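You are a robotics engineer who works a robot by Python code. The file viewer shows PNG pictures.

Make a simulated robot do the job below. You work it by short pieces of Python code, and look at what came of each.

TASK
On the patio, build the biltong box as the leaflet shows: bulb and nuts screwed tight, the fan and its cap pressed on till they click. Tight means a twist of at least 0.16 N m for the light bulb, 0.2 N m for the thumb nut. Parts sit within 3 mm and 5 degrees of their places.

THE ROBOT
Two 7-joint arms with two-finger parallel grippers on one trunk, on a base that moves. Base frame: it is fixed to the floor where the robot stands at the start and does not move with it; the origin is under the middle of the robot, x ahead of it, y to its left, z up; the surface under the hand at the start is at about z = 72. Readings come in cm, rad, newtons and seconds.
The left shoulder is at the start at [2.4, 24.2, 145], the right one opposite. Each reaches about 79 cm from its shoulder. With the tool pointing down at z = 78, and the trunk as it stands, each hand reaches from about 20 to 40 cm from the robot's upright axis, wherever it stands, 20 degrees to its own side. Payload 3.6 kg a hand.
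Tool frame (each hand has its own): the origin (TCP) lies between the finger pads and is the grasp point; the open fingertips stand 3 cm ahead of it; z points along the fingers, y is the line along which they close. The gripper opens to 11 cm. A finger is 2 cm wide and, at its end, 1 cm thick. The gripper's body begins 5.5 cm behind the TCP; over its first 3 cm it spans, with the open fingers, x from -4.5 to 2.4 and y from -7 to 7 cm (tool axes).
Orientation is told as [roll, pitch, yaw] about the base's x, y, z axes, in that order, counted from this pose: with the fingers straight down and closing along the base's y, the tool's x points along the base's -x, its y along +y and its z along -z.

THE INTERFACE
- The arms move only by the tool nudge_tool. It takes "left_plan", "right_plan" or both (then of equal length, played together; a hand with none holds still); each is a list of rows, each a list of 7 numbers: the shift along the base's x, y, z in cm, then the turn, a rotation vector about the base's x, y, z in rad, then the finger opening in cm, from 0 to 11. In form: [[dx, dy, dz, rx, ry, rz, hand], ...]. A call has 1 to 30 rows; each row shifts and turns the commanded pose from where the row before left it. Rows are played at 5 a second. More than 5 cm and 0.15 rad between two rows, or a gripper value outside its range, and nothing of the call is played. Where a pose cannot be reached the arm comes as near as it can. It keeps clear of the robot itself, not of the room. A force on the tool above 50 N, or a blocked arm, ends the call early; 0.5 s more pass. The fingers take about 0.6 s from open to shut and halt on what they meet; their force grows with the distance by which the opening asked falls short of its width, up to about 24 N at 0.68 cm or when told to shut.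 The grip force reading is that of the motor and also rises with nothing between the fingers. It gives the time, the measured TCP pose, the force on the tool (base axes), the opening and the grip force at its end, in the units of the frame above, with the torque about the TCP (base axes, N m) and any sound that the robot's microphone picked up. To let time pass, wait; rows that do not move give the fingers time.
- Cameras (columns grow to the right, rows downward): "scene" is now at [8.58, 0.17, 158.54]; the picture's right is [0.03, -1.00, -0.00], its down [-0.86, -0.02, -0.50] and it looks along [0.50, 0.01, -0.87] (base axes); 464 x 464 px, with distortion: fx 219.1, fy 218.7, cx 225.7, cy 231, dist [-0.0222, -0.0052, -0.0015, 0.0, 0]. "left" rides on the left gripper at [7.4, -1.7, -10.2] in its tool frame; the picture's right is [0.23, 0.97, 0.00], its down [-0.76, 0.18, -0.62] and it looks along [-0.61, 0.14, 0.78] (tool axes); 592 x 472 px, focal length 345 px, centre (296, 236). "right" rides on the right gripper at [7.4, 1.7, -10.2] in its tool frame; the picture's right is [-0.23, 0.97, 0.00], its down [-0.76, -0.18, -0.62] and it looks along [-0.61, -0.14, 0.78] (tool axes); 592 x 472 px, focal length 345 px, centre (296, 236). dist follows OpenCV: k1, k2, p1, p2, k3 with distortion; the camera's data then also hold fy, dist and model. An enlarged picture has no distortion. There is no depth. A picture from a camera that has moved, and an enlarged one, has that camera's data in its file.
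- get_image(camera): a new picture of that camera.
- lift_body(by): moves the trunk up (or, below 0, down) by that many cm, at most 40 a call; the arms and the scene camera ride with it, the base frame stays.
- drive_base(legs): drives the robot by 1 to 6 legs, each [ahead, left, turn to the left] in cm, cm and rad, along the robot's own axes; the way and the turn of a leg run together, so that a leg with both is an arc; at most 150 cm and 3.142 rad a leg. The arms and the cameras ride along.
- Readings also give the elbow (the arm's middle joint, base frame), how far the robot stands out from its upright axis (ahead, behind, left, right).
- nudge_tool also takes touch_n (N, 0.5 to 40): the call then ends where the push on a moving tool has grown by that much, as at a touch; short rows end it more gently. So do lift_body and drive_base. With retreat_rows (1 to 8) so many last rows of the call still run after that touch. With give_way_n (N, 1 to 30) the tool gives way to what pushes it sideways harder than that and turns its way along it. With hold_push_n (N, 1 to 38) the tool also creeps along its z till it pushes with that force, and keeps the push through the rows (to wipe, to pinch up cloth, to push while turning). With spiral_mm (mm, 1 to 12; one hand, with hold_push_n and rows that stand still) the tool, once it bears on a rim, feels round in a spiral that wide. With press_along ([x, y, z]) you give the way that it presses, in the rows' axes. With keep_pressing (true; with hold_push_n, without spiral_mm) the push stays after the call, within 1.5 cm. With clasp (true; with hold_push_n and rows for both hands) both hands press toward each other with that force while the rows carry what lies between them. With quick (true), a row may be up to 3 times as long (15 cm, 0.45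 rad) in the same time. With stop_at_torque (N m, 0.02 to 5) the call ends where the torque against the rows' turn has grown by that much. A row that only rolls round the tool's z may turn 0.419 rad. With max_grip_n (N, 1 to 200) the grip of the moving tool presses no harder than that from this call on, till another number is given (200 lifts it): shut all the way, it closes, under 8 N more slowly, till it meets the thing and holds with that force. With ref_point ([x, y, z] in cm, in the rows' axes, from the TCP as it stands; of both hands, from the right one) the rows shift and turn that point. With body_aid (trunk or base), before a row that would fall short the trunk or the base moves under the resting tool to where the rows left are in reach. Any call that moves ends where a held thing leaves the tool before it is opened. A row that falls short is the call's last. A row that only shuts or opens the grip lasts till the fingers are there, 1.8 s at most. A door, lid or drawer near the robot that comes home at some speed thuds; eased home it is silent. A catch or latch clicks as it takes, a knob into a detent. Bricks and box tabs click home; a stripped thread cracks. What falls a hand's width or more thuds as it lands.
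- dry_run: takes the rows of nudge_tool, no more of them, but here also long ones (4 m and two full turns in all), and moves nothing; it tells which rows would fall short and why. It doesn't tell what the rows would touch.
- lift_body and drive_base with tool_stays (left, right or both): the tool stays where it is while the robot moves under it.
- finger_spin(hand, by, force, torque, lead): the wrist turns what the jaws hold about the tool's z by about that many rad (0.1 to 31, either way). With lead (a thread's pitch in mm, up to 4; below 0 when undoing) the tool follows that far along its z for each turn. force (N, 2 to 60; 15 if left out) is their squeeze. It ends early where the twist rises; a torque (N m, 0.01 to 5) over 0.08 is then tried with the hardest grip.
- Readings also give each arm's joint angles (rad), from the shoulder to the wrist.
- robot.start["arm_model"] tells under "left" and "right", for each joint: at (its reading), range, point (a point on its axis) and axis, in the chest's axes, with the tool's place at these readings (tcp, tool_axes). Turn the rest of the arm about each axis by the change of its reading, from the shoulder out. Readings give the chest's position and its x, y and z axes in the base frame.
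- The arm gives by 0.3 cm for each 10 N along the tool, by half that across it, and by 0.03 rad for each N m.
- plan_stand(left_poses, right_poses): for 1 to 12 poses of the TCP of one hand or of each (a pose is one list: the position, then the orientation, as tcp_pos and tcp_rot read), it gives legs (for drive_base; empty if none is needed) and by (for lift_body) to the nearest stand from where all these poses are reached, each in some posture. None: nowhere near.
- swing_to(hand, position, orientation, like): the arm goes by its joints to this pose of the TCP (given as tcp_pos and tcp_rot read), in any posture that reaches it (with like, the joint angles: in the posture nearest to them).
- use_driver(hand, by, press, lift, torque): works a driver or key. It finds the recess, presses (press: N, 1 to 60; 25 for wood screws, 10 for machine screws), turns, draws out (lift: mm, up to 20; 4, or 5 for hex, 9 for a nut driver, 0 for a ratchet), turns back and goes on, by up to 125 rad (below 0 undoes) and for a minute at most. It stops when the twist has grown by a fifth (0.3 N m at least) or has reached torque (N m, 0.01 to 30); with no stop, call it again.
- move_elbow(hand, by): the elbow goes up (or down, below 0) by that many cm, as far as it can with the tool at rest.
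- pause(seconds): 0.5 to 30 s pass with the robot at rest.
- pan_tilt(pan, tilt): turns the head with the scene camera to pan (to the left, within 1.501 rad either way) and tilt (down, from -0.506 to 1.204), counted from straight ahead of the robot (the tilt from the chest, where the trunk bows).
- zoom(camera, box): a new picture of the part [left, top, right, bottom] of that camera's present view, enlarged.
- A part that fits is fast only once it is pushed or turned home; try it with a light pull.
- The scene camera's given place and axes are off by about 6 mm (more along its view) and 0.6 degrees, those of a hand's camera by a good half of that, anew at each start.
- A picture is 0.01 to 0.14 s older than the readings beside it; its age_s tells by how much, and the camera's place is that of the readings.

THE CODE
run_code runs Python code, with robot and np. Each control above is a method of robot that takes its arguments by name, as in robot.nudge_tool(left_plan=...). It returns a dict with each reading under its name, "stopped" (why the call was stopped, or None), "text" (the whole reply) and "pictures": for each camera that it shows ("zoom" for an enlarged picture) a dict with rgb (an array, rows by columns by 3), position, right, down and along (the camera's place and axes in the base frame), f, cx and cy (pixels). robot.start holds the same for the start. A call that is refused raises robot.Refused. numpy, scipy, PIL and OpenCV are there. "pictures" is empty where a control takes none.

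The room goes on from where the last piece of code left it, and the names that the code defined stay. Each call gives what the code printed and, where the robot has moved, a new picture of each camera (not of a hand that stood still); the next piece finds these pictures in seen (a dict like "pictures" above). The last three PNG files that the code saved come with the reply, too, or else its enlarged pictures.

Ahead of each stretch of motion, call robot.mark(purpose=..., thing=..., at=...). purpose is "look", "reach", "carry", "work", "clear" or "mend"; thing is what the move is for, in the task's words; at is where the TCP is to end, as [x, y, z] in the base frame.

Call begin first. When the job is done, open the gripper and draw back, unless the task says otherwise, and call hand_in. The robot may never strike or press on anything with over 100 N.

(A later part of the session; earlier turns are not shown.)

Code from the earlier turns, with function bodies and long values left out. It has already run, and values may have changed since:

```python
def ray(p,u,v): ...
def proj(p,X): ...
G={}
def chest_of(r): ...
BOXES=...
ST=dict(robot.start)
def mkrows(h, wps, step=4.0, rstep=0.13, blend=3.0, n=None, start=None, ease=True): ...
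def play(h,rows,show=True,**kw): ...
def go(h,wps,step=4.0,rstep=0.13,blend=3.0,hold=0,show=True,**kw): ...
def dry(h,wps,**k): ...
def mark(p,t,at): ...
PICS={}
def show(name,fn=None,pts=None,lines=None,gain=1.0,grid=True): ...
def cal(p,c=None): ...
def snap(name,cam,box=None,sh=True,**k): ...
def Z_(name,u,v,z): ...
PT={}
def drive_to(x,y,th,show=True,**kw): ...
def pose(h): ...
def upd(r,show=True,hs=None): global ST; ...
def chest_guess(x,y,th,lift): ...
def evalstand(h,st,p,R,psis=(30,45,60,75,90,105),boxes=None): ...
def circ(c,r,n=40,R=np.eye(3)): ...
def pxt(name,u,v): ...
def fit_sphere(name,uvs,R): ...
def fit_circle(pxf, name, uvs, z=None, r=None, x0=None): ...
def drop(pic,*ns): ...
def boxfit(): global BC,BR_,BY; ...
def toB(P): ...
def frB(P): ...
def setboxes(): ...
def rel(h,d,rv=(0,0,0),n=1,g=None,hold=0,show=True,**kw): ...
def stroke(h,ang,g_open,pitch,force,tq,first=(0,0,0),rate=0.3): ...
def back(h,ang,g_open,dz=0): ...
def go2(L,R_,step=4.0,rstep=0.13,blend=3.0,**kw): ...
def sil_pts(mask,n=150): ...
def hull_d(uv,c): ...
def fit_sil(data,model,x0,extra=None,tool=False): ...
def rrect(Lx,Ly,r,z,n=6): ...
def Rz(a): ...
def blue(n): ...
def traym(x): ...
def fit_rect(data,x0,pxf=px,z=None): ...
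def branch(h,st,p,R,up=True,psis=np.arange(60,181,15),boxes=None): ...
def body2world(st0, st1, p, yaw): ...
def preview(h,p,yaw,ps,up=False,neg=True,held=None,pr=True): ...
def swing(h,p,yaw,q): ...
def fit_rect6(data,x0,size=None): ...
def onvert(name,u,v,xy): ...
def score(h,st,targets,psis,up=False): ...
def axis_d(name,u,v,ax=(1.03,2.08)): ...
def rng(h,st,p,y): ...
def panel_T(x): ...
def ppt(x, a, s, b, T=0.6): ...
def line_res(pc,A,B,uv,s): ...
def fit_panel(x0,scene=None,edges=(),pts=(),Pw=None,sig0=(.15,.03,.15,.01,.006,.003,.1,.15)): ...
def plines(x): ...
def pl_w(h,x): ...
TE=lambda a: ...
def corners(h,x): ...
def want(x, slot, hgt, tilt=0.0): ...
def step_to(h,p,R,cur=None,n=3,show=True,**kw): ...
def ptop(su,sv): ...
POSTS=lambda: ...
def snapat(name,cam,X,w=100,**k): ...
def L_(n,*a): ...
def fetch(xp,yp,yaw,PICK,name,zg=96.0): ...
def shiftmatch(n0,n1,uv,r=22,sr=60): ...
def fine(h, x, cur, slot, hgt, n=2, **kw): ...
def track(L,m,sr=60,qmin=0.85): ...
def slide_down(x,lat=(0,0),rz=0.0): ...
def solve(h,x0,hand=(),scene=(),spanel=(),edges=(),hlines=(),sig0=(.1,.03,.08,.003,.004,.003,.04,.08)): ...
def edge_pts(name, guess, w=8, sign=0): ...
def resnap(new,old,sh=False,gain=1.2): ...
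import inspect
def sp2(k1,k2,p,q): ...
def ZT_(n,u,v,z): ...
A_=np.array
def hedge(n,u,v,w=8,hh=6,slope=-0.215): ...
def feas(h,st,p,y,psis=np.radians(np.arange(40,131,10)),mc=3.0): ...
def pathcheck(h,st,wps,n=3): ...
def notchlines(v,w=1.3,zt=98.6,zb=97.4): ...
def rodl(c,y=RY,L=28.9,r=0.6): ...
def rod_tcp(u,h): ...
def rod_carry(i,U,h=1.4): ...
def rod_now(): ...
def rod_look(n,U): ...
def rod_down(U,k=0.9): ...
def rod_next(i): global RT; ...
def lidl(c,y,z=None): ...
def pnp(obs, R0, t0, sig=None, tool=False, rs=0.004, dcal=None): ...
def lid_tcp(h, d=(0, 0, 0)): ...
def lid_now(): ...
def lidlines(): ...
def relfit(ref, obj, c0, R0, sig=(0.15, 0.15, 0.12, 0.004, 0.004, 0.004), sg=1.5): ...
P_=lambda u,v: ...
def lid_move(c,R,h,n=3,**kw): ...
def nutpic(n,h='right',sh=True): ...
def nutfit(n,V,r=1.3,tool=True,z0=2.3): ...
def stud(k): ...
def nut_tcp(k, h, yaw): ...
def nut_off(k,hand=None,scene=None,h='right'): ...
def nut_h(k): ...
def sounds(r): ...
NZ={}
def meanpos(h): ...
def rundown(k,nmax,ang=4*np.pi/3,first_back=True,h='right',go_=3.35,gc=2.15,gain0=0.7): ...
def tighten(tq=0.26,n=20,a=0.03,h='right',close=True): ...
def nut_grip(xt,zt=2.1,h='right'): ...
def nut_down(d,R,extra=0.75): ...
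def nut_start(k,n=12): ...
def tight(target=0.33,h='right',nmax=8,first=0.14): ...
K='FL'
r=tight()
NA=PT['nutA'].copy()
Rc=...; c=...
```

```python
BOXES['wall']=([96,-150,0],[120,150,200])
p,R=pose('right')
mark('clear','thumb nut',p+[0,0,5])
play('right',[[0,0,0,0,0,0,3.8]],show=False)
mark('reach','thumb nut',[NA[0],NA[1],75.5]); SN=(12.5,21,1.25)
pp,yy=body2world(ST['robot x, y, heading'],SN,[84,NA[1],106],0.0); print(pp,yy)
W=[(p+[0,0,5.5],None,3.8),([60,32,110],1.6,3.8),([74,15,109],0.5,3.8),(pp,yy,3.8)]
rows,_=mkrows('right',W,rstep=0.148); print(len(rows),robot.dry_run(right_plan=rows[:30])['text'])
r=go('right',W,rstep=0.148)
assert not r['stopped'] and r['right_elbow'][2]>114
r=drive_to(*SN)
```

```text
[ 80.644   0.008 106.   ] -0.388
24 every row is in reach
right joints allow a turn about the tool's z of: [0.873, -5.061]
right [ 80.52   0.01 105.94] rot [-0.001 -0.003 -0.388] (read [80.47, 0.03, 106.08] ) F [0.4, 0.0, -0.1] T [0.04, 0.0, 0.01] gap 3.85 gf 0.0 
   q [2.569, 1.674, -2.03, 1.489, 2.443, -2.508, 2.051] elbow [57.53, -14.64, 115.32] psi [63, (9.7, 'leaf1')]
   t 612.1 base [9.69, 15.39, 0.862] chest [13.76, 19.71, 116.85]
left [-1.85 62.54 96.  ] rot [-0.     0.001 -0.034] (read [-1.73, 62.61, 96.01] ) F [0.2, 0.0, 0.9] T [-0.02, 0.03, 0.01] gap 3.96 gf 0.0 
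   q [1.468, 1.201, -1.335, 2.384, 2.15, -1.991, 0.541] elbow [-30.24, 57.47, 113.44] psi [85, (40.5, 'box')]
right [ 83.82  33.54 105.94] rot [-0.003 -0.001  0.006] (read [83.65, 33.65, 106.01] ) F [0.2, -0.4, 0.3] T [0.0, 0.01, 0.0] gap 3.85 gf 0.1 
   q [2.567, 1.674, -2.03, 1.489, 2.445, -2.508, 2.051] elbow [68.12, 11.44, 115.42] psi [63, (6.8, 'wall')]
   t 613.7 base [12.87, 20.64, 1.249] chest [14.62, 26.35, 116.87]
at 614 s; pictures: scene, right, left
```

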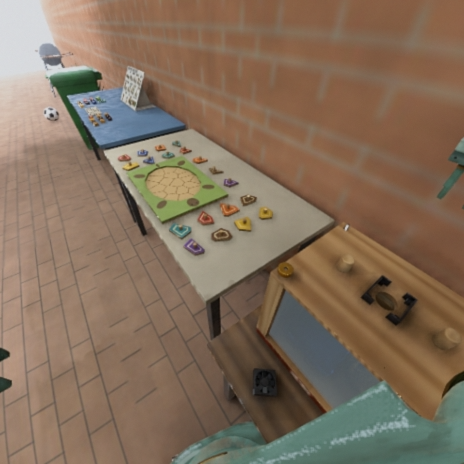

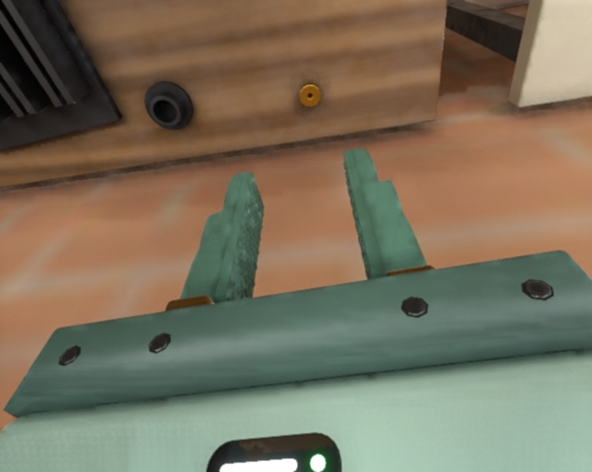

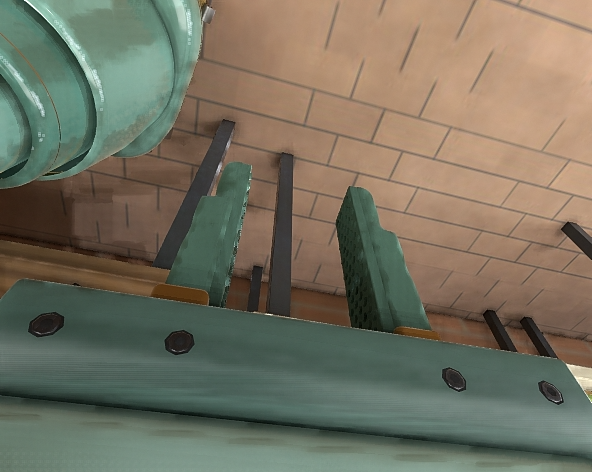

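```python
snap('r105','right',sh=False); snap('r105w','right',[400,20,560,148])
print([np.round(Z_('r105',u*1.6,v*1.6,0),1).tolist() for u,v in[(445,93),(510,83)]],[np.round(Z_('r105',u*1.6,v*1.6,72),1).tolist() for u,v in[(436,120),(300,139),(0,186)]])
dry('right',[([87,NA[1],96],-0.05,3.8),([NA[0],NA[1],86],-0.066,3.8),([NA[0],NA[1],75.3],-0.066,3.8)])
r=go('right',[([86.5,NA[1],96],-0.05,3.8)])
```

```text
[[120.7, 74.0, 0.0], [122.0, 94.0, 0.0]] [[96.4, 48.9, 72.0], [95.1, 31.1, 72.0], [92.5, -14.1, 72.0]]
10 rows: every row is in reach
right joints allow a turn about the tool's z of: [1.222, -4.712]
right [86.55 33.85 96.12] rot [-0.003 -0.    -0.052] (read [86.39, 33.95, 96.09] ) F [-0.7, 0.2, -0.3] T [-0.01, -0.03, -0.03] gap 3.85 gf 0.1 
   q [2.449, 1.665, -2.243, 1.375, 2.136, -1.95, 1.67] elbow [67.78, 11.46, 114.76] psi [78, (4.2, 'wall')]
   t 615.1 base [12.87, 20.63, 1.249] chest [14.51, 26.38, 116.84]
at 615 s; pictures: scene, right, r105w.png
```

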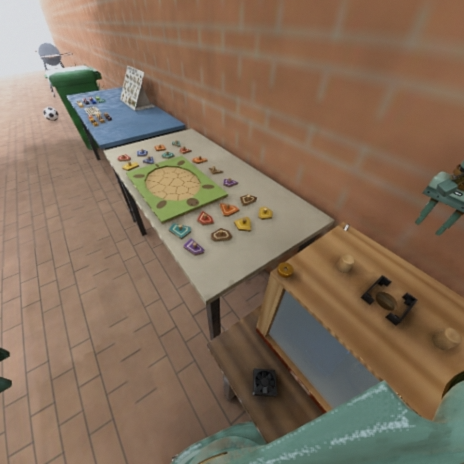

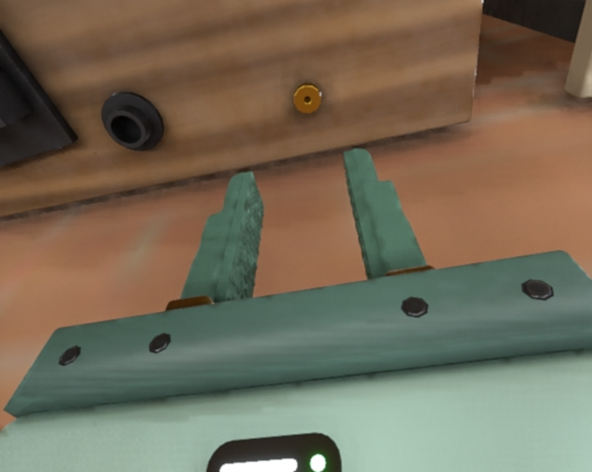

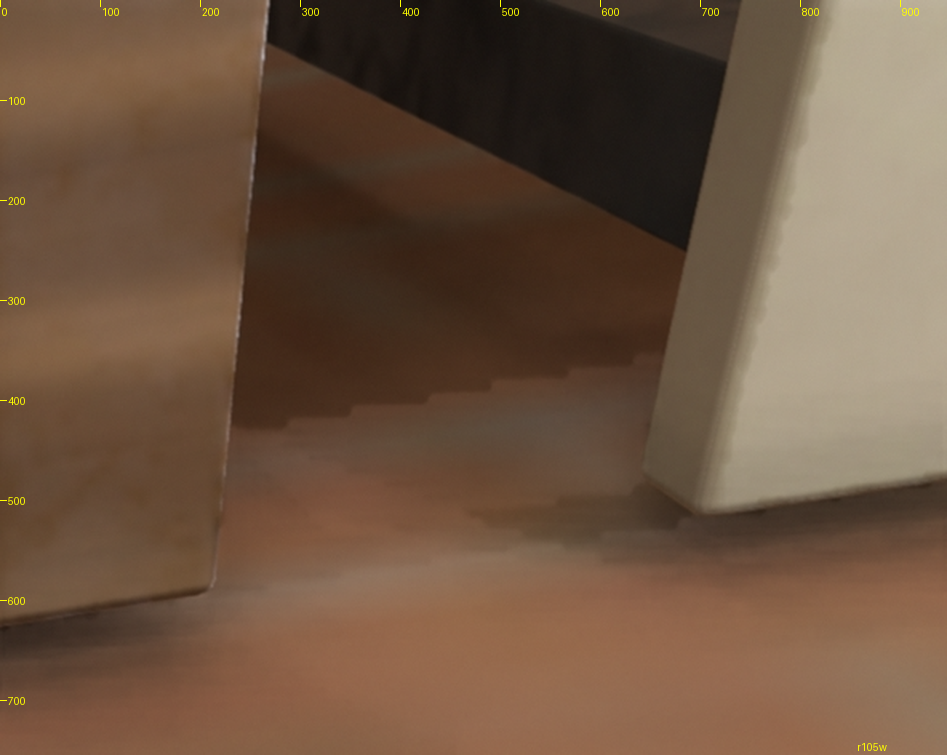

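```python
snap('r106','right',sh=False)
from scipy.ndimage import map_coordinates as mc, gaussian_filter as gf
def samp(n,P):
    uv=proj(cal(PICS[n]),P); im=gf(PICS[n]['rgb'].astype(float),(1,1,0)); return np.stack([mc(im[:,:,c],[uv[:,1],uv[:,0]],order=1,mode='constant',cval=np.nan) for c in range(3)],1),uv
def wallmask(uv):
    u,v=uv.T; return (((u>5)&(u<160))|((u>440)&(u<585))|((u>275)&(u<335)))&(v<315-0.125*u)&(v>235-0.2*u)
pc=cal(PICS['r106']); UV=np.array([(u,v) for u in range(5,590,4) for v in range(120,330,3)],float); UV=UV[wallmask(UV)]
rs=[ray(pc,*q) for q in UV]; O=rs[0][0]; D=np.array([r_[1] for r_ in rs]); nrm=np.array([1,-0.066,0])
for xw in (94,95,96,97,98,99,100,102,105):
    P=O+D*((np.array([xw,33.6,0])-O)@nrm/(D@nrm))[:,None]
    a,_=samp('r106',P); b2,uv=samp('r105',P); u,v=uv.T
    m=np.isfinite(a).all(1)&np.isfinite(b2).all(1)&(((u>5)&(u<160))|((u>440)&(u<585))|((u>275)&(u<335)))&(v>200-0.15*u)&(v<315-0.125*u)
    fa=a[m,1]/a[m,0]; fb=b2[m,1]/b2[m,0]; print(xw,m.sum(),np.corrcoef(fa,fb)[0,1].round(3))
```

```text
94 2129 0.706
95 2210 0.831
96 2273 0.919
97 2317 0.964
98 2351 0.968
99 2384 0.941
100 2413 0.894
102 2465 0.776
105 2524 0.583
at 615 s; pictures: none, as the robot has not moved
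```

```python
BOXES['wall']=([97.5,-150,0],[120,150,200])
r=go('right',[([88.6,NA[1],86],-0.066,3.8)])
assert not r['stopped']
if r['right_elbow'][2]>112.5:
    r=go('right',[([NA[0],NA[1],81.5],-0.066,3.8)],step=2.5)
if r['right_elbow'][2]>111.5:
    r=go('right',[([NA[0],NA[1],78.2],-0.066,3.8)],step=2.5)
snapat('r107a','right',NA,100)
```

```text
right joints allow a turn about the tool's z of: [1.571, -4.189]
right [88.37 33.55 85.94] rot [ 0.002 -0.003 -0.06 ] (read [88.25, 33.62, 85.99] ) F [1.3, -0.3, 0.0] T [0.01, 0.01, -0.02] gap 3.85 gf 0.0 
   q [2.171, 1.527, -2.438, 1.199, 2.145, -1.381, 1.332] elbow [68.74, 14.9, 115.21] psi [104, (3.9, 'wall')]
   t 617.0 base [12.87, 20.63, 1.249] chest [14.58, 26.53, 116.56]
right joints allow a turn about the tool's z of: [1.745, -4.189]
right [89.43 33.66 81.51] rot [ 0.    -0.001 -0.071] (read [89.33, 33.9, 81.48] ) F [0.3, 0.5, -0.3] T [0.01, -0.02, 0.0] gap 3.85 gf 0.0 
   q [1.787, 1.407, -2.278, 1.037, 2.281, -1.196, 1.169] elbow [69.34, 18.47, 114.51] psi [116, (2.8, 'wall')]
   t 618.3 base [12.87, 20.63, 1.249] chest [14.58, 26.53, 116.59]
right joints allow a turn about the tool's z of: [1.92, -4.014]
right [89.12 33.68 78.06] rot [-0.001 -0.001 -0.07 ] (read [89.07, 33.62, 78.18] ) F [0.1, 0.4, 0.5] T [0.02, -0.02, 0.0] gap 3.85 gf 0.1 
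   q [1.571, 1.356, -2.164, 0.97, 2.327, -1.101, 1.096] elbow [69.45, 19.46, 112.97] psi [121, (3.0, 'wall')]
   t 619.1 base [12.87, 20.63, 1.249] chest [14.59, 26.58, 116.51]
at 619 s; pictures: scene, right, r107a.png
```

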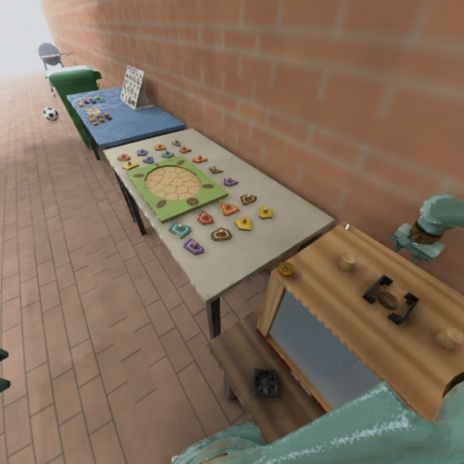

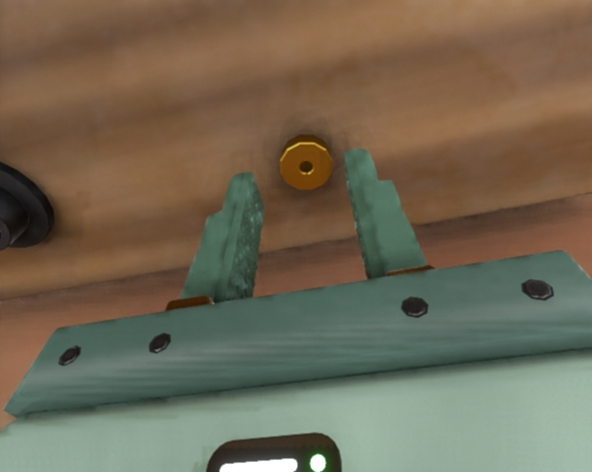

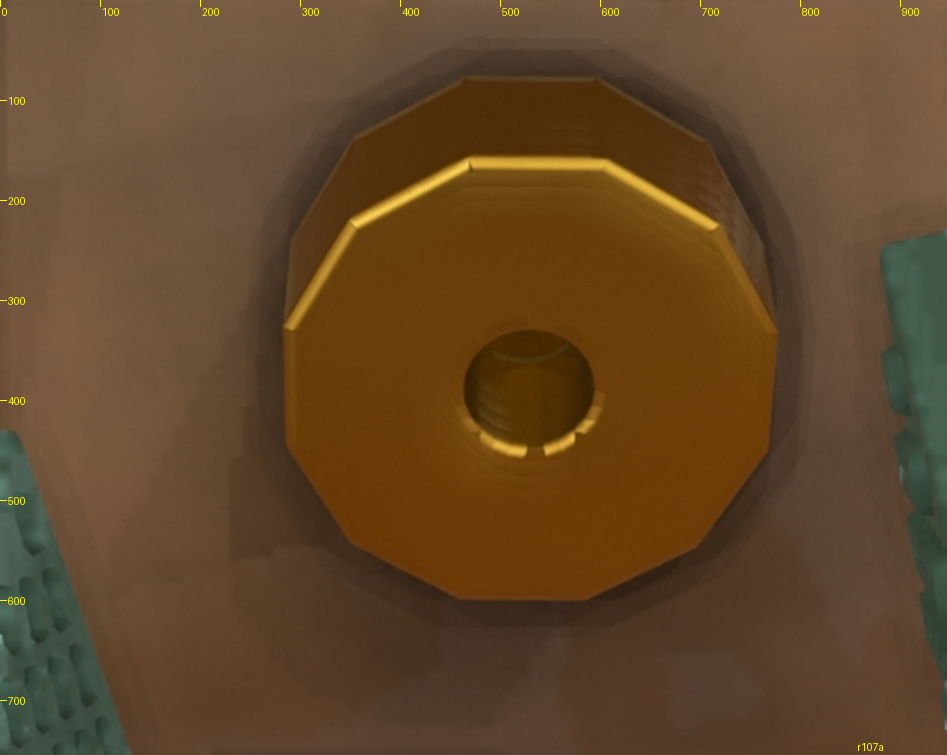

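```python
xt=nutfit('r107a',[(469,156),(607,158),(718,223),(778,330),(768,449),(698,546),(587,601),(460,599),(351,543),(286,445),(284,326),(351,218)],z0=4.5)
r=nut_grip(xt,zt=2.15); nutpic('r108a')
```

```text
nut [-0.278  0.193  4.719 -0.024] rms 0.94
move [ 0.293  0.171 -2.569]
right joints allow a turn about the tool's z of: [2.094, -4.014]
right [89.43 33.74 75.61] rot [ 0.     0.002 -0.066] (read [89.53, 33.82, 75.62] ) F [0.0, -0.3, 0.3] T [0.01, 0.01, 0.02] gap 2.33 gf 24.0 
   q [1.436, 1.272, -2.138, 0.841, 2.445, -1.054, 0.984] elbow [68.7, 21.66, 111.17] psi [127, (2.6, 'wall')]
   t 621.6 base [12.87, 20.63, 1.249] chest [14.58, 26.54, 116.53]
at 622 s; pictures: scene, right, r108a.png
```

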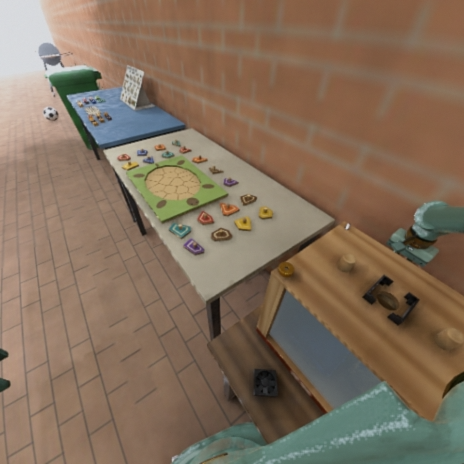

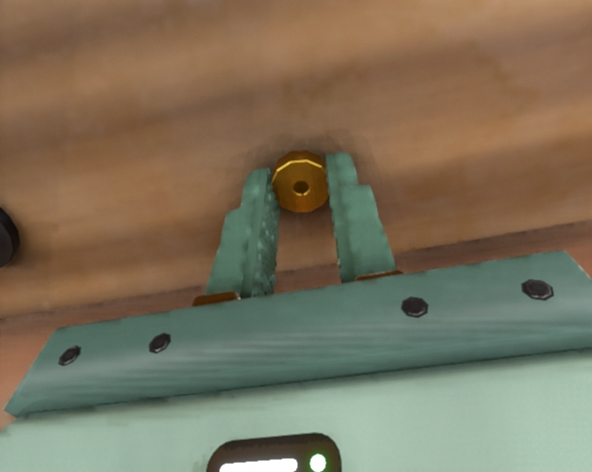

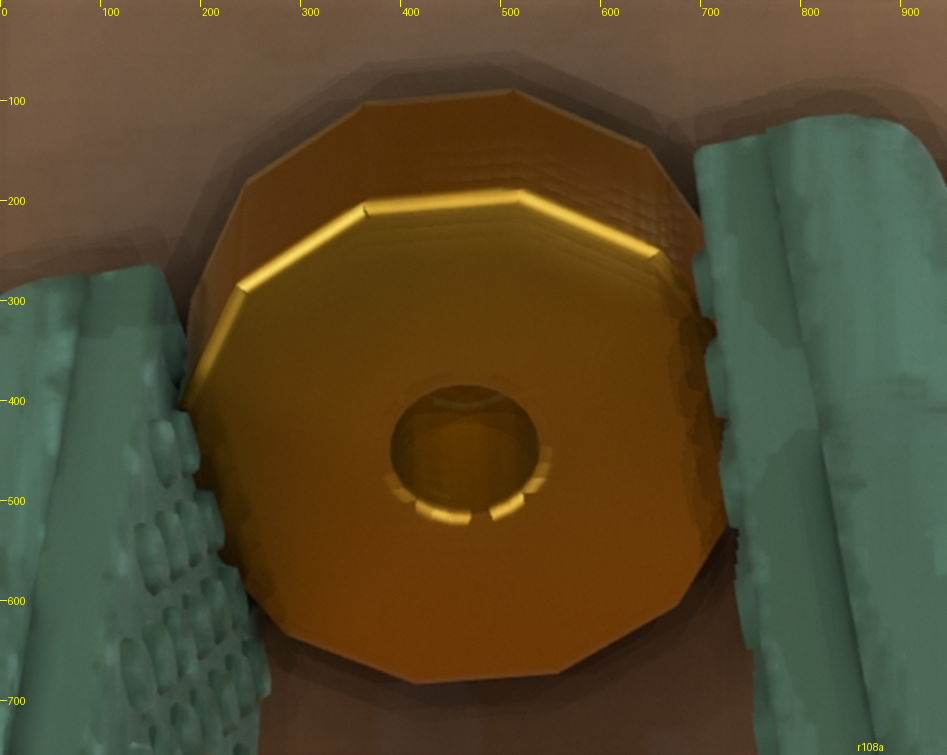

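```python
NT=nutfit('r108a',[(522,188),(659,250),(677,604),(558,673),(415,683),(287,635),(238,286),(363,203)])
K='BL'; Y0=4.4
mark('carry','thumb nut',nut_tcp(K,-0.4,Y0))
p,_=pose('right')
r=go('right',[(p+[0,0,4],-0.066,0),([85,33.6,90],0.4,0),([81,33,100],1.2,0)],rstep=0.148)
assert not r['stopped'] and r['right_elbow'][2]>113
r=upd(robot.lift_body(by=8.5),hs=['right']); assert not r['stopped']
r=drive_to(10,15,0.86); assert not r['stopped']
W=[([72,22,110],2.4,0),(nut_tcp(K,6,Y0),Y0-0.3,0),(nut_tcp(K,3.8,Y0),Y0,0)]
rows,_=mkrows('right',W,rstep=0.148); print(len(rows),robot.dry_run(right_plan=rows[:30])['text'])
r=go('right',W,rstep=0.148)
snap('r109b','right',[232,80,372,192]); snapat('s109','scene',stud(K)+[0,0,2],45)
```

```text
nut [ 0.102  0.001  2.259 -0.124] rms 1.1
right joints allow a turn about the tool's z of: [2.269, -4.014]
right [80.93 32.99 99.94] rot [0.002 0.002 1.195] (read [80.97, 32.96, 100.15] ) F [-0.3, -0.1, -0.8] T [-0.07, -0.02, 0.0] gap 2.33 gf 23.8 
   q [1.902, 1.768, -1.607, 1.674, 2.265, -2.093, 0.674] elbow [66.55, 7.95, 115.42] psi [76, (8.7, 'box')]
   t 624.6 base [12.87, 20.63, 1.249] chest [14.57, 26.53, 116.54]
right [ 81.09  33.12 108.41] rot [0.001 0.002 1.199] (read [81.1, 33.22, 108.47] ) F [-0.1, 0.5, -1.0] T [-0.01, -0.01, -0.01] gap 2.33 gf 23.7 
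   q [0.82, 1.751, -0.782, 1.595, 2.285, -1.836, 0.529] elbow [66.76, 8.01, 128.57] psi [93, (11.0, 'wall')]
   t 626.3 base [12.87, 20.64, 1.249] chest [13.83, 24.19, 124.82]
left [ 11.95  59.38 104.35] rot [-0.001  0.002 -0.41 ] (read [11.95, 59.52, 104.29] ) F [-0.2, -0.1, 0.0] T [-0.03, 0.0, 0.01] gap 3.96 gf 0.0 
   q [1.456, 1.155, -1.374, 2.295, 2.166, -1.993, 0.499] elbow [-16.66, 63.6, 121.86] psi [85, (31.8, 'box')]
right [ 77.89   1.23 108.4 ] rot [0.002 0.001 0.821] (read [77.91, 1.39, 108.33] ) F [0.5, 1.1, -1.0] T [-0.04, 0.01, 0.0] gap 2.33 gf 24.1 
   q [0.824, 1.752, -0.784, 1.597, 2.285, -1.833, 0.529] elbow [55.3, -16.8, 128.64] psi [93, (14.2, 'wall')]
   t 627.9 base [9.73, 14.69, 0.875] chest [12.09, 17.85, 124.77]
26 every row is in reach
right joints allow a turn about the tool's z of: [5.585, -1.396]
right [ 60.98  44.87 108.14] rot [ 0.003 -0.003 -1.883] (read [60.85, 44.99, 108.0] ) F [0.0, -0.1, -0.2] T [0.01, 0.0, -0.02] gap 2.33 gf 23.6 
   q [1.408, 0.492, -1.04, 1.354, 2.192, -2.456, -1.827] elbow [59.15, 17.68, 118.49] psi [64, (11.3, 'box')]
   t 634.1 base [9.74, 14.69, 0.875] chest [12.08, 17.81, 124.78]
at 634 s; pictures: scene, right, left, r109b.png, s109.png
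```

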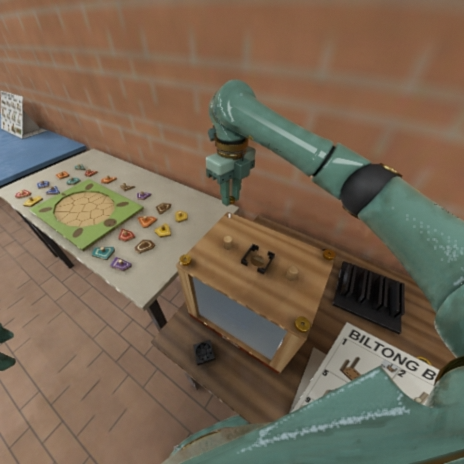

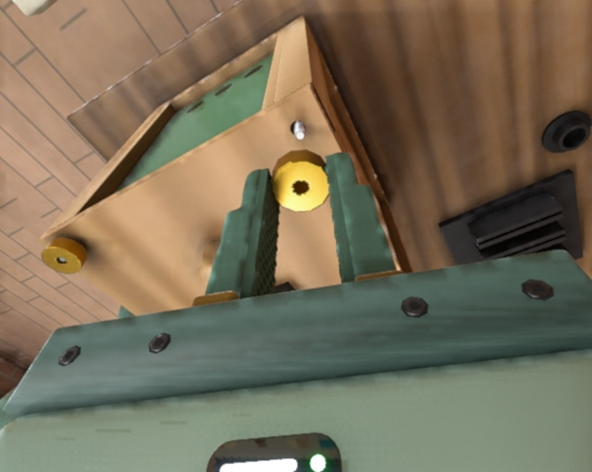

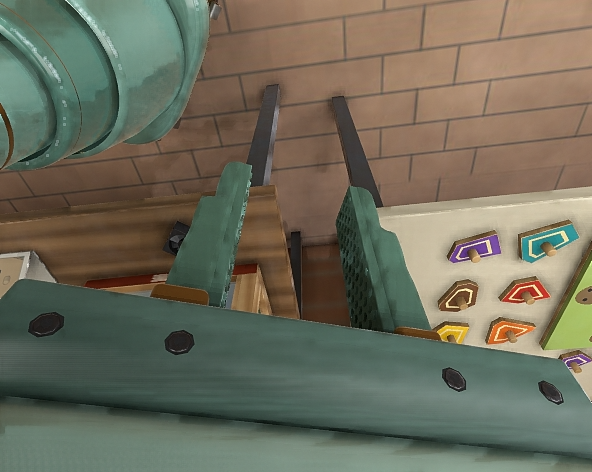

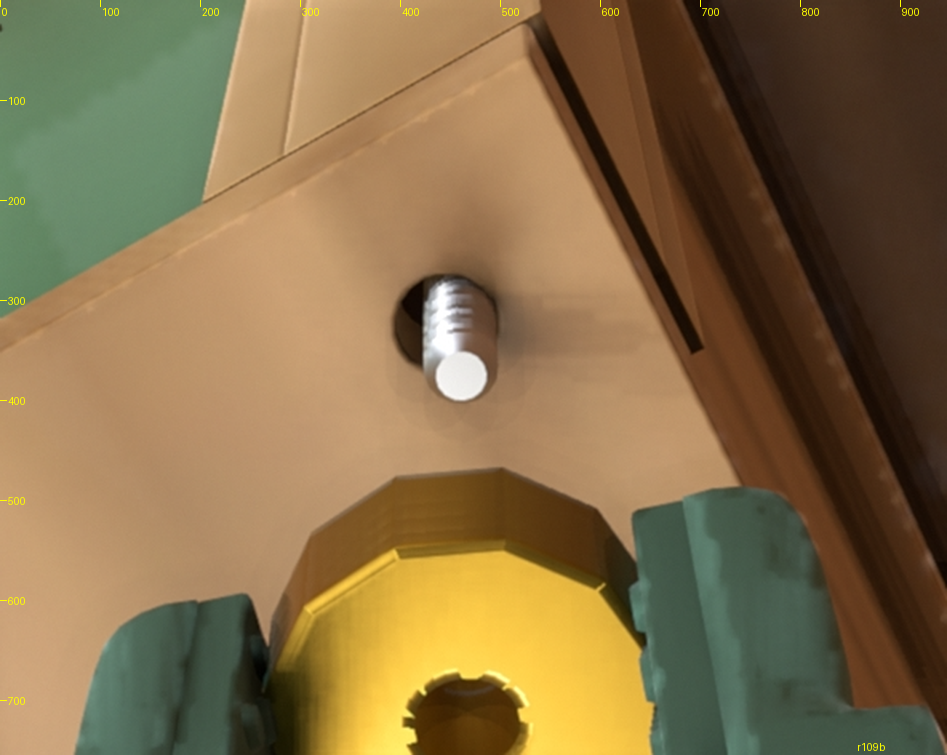

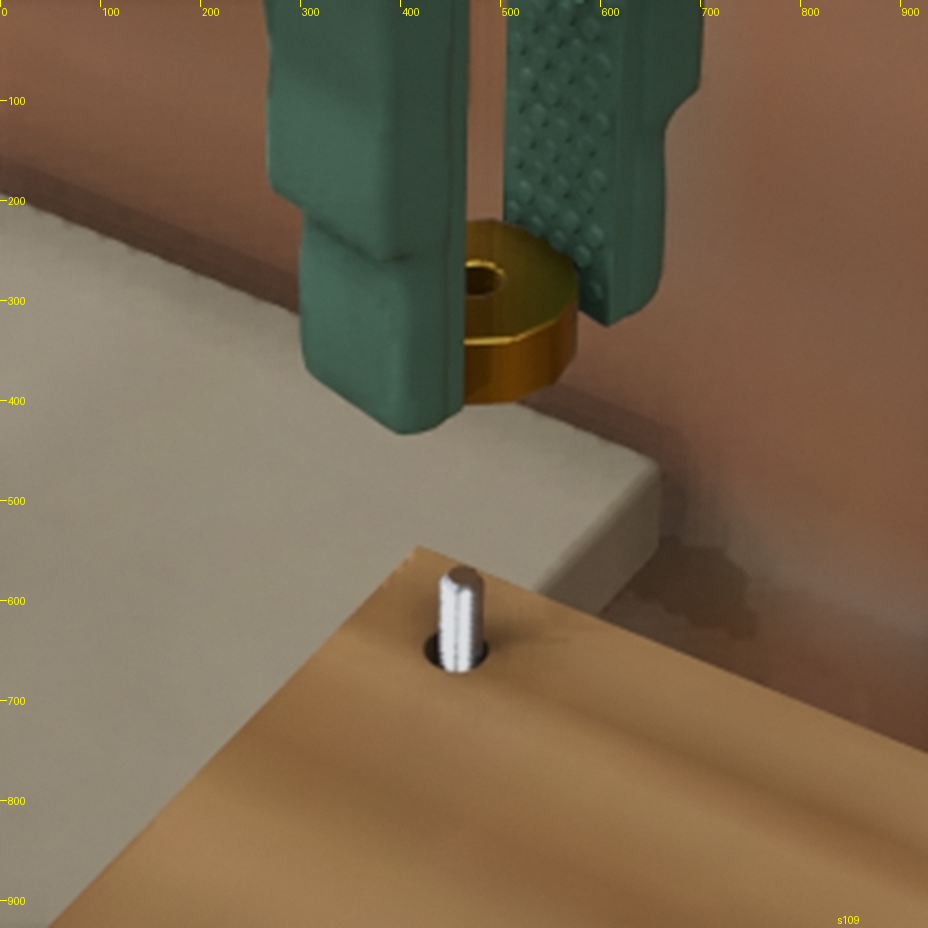

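```python
d,R=nut_off(K,('r109b',A_([461.5,376])),('s109',A_([462,576]),A_([479,279])))
assert np.abs(d[:2]).max()<0.45
r=nut_down(d,R); print(nut_h(K))
nutpic('r110a'); snapat('s110','scene',stud(K)+[0,0,2],45)
```

```text
nut underside - tip [-0.088 -0.163  3.994] sd [0.023 0.023 0.036] res [-0.6 -0.2  0.6 -0.  -0.6  0.1] tilt [ 0.001 -0.003]
STOPPED: stopped in row 14 (right hand): the force on the tool changed by as much as was asked; the commanded pose now lies on the row's line, as far along as the tool got
right joints allow a turn about the tool's z of: [5.585, -1.222] | stopped in row 14 (right hand): the force on the tool changed by as much as was asked; the commanded pose now lies on the row's line, as far along as the tool got
right [ 60.98  45.12 103.56] rot [ 0.002 -0.003 -1.883] (read [61.03, 45.23, 103.69] ) F [1.4, 1.0, -1.0] T [0.0, -0.03, 0.01] gap 2.33 gf 23.9 
   q [1.299, 0.471, -0.993, 1.344, 2.037, -2.381, -1.916] elbow [58.74, 17.37, 115.55] psi [61, (8.3, 'box')]
   t 638.0 base [9.75, 14.7, 0.875] chest [12.09, 17.83, 124.78]
[ 0.03   0.057 -0.574]
at 638 s; pictures: scene, right, r110a.png, s110.png
```

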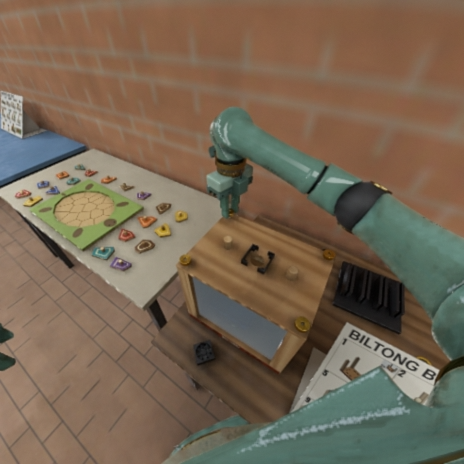

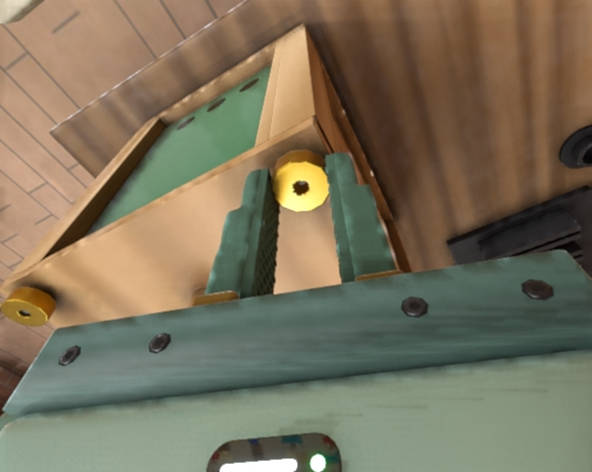

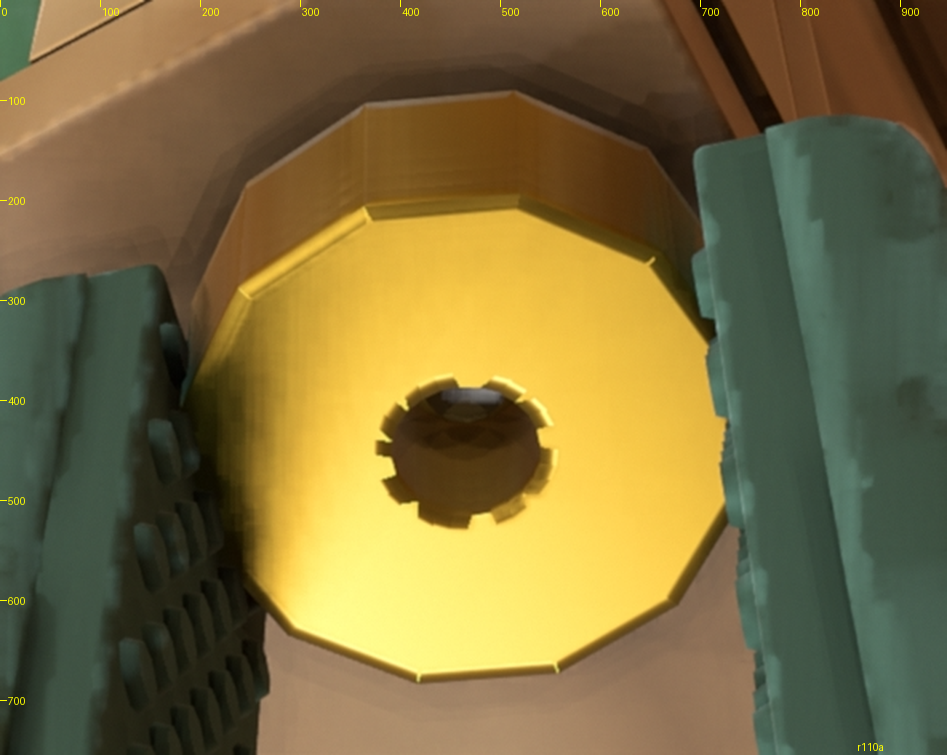

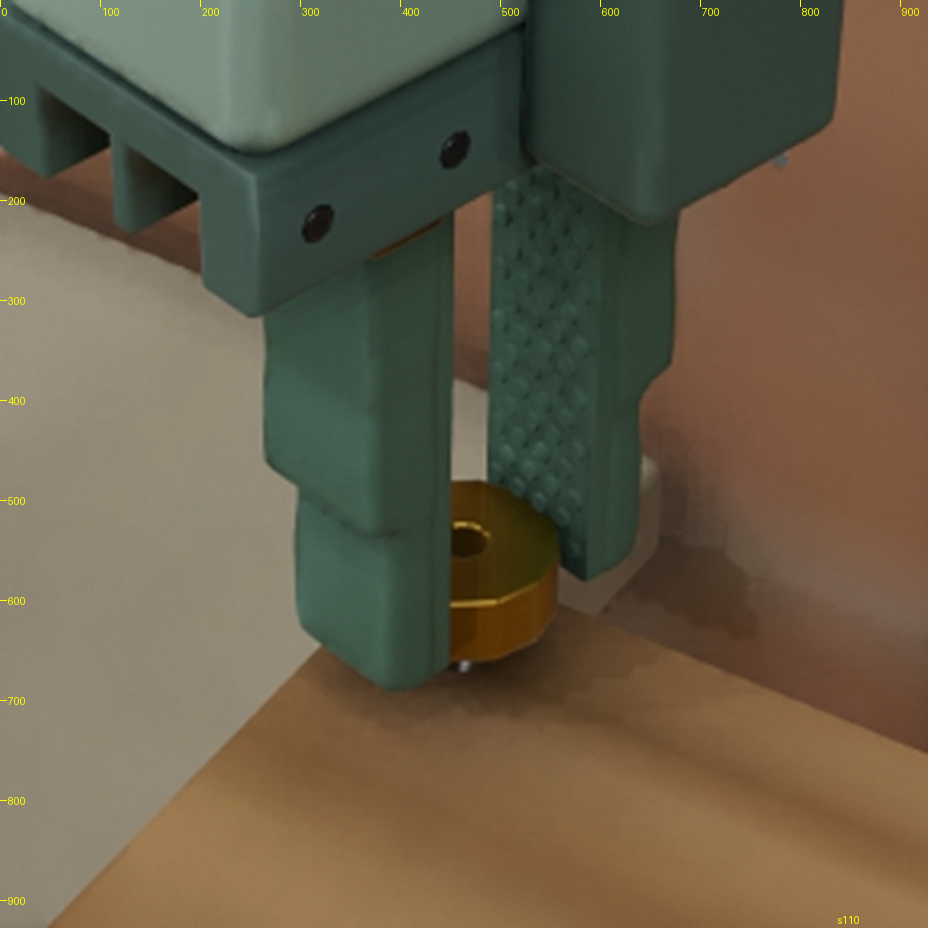

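```python
mark('work','thumb nut',stud(K)+[0,0,2.5]); F=ST['right_wrist_force']; _,R=pose('right'); e=R@np.array([0.1,0,0]); rows=[]
for i,a in enumerate([0.2]+[0.33]*12):
    e2=Rz(-a)@e; dd=e-e2+(np.array([F[0],F[1],0])*0.012 if i==0 else 0); rows.append([float(dd[0]),float(dd[1]),0,0,0,-a,0]); e=e2
r=play('right',rows,hold_push_n=3,stop_at_torque=0.15); NZ[K]=stud(K)[2]+0.62-0.066; assert not r['stopped']
play('right',[[float(e[0]),float(e[1]),0,0,0,0,3.35]],show=False)
r=rundown(K,7)
nutpic('r111b'); snapat('s111','scene',stud(K)+[0,0,2],45)
```

```text
right joints allow a turn about the tool's z of: [1.396, -5.411]
right [ 61.17  45.25 103.52] rot [ 0.001 -0.002  0.24 ] (read [61.11, 45.26, 103.7] ) F [0.0, 2.5, 4.2] T [0.01, -0.01, 0.03] gap 2.33 gf 23.2 
   q [1.702, 0.557, -1.688, 1.34, 2.168, -1.782, 1.97] elbow [60.58, 16.47, 124.97] psi [96, (15.9, 'box')]
   t 641.0 base [9.74, 14.7, 0.875] chest [12.05, 17.83, 124.78]
0 647.8 [ 0.03  0.11 -0.09] top-tip 0.49 yaw -1.85>0.24 F [0.6, 0.2, 4.5] Tz 0.02 2.37 8.4 q7 1.974 ez 125.33 [] 
1 654.3 [ 0.07  0.1  -0.15] top-tip 0.42 yaw -1.85>0.24 F [-0.9, -1.4, -0.3] Tz 0.05 2.4 8.7 q7 1.967 ez 125.15 [] 
2 660.3 [ 0.13  0.12 -0.08] top-tip 0.35 yaw -1.85>0.24 F [2.0, 0.0, 0.0] Tz -0.04 2.36 8.9 q7 1.965 ez 125.38 [] 
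3 666.4 [ 0.02  0.09 -0.13] top-tip 0.29 yaw -1.85>0.24 F [1.7, 0.2, -0.9] Tz 0.05 2.36 8.9 q7 1.962 ez 125.37 [] 
4 672.6 [ 0.03  0.12 -0.09] top-tip 0.22 yaw -1.85>0.24 F [-0.2, -3.8, -0.3] Tz 0.02 2.37 8.3 q7 1.965 ez 125.07 [] 
5 677.6 [ 0.03  0.13 -0.14] top-tip 0.19 yaw -1.85>2.58 F [-2.1, -0.8, 0.9] Tz 0.02 2.4 8.3 q7 -0.241 ez 119.81 [] stopped in row 6 (right hand): the torque grew by the amount asked; the commanded pose is now the measured one
at 678 s; pictures: scene, right, r111b.png, s111.png
```

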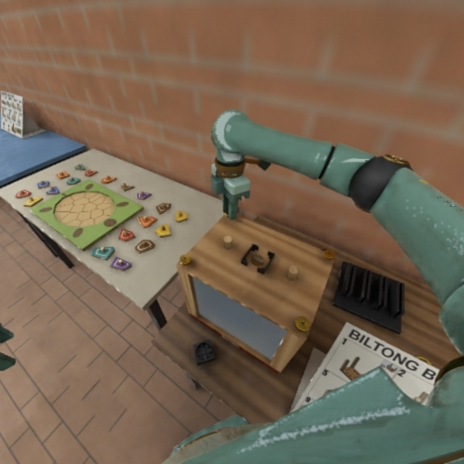

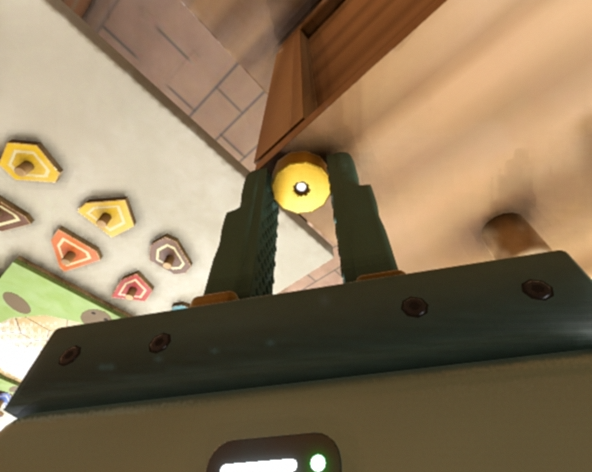

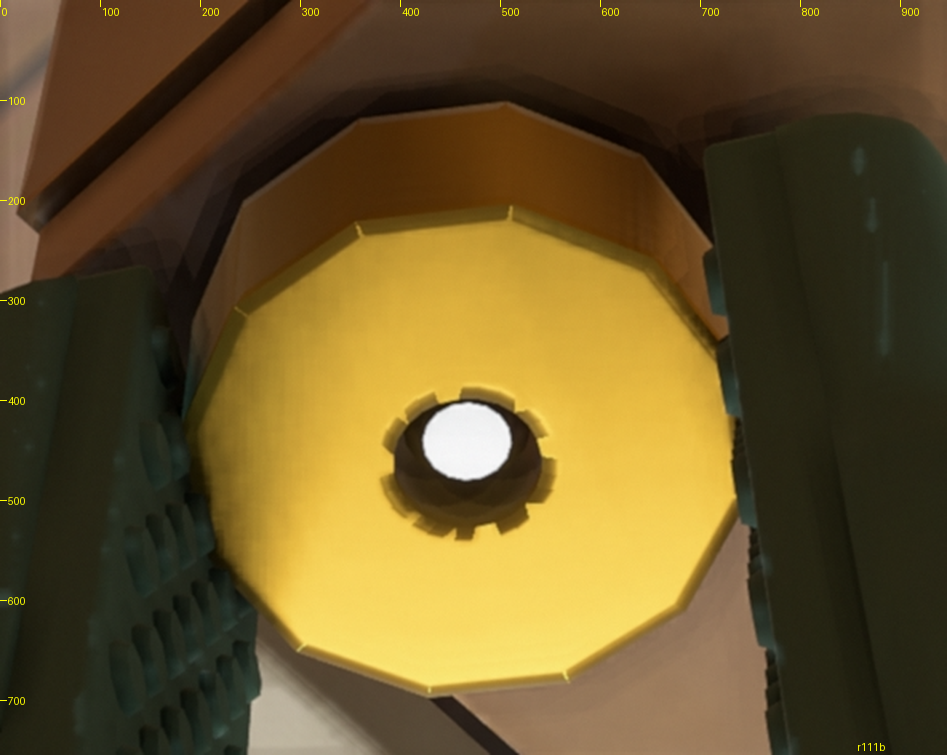

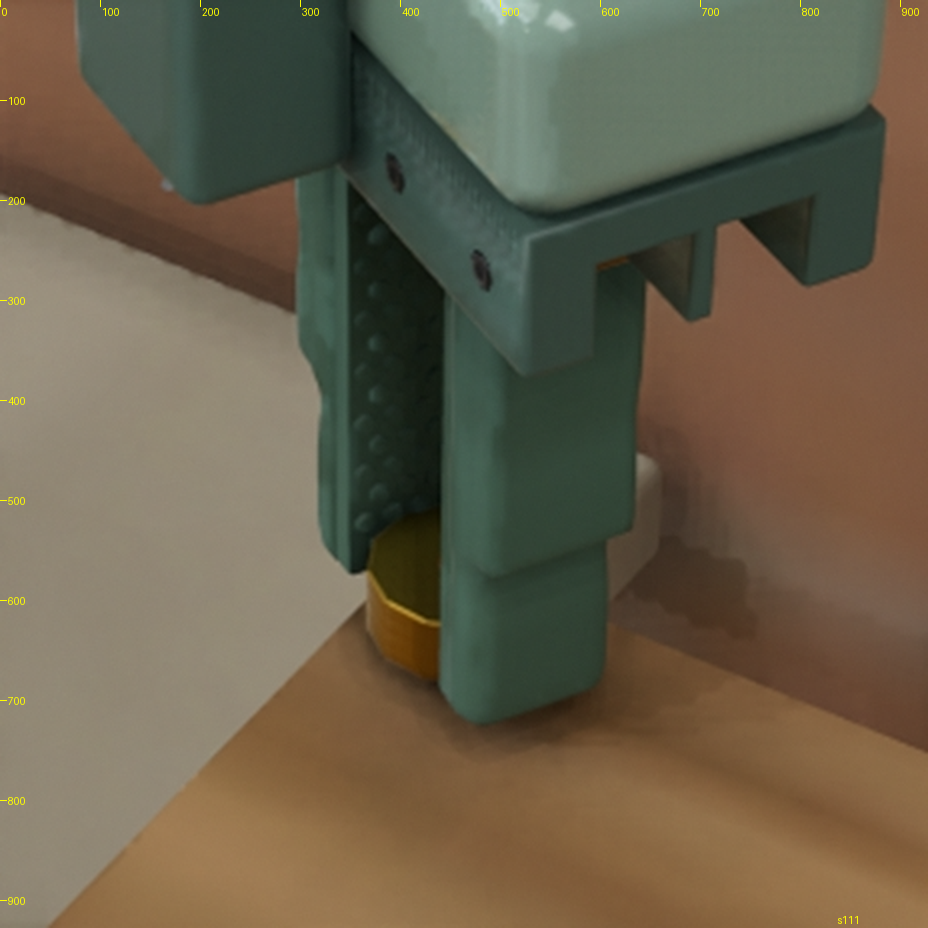

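```python
r=tight(); show('r91m'); show('r100m'); snap('lfD','scene',[335,322,425,412],sh=False); show('lfB')
```

```text
+0.140 total 0.135 Tz 0.31 [-0.9, 1.9, 1.4] 2.35 []
at 679 s; pictures: scene, right, r91m.png, r100m.png, lfB.png
```

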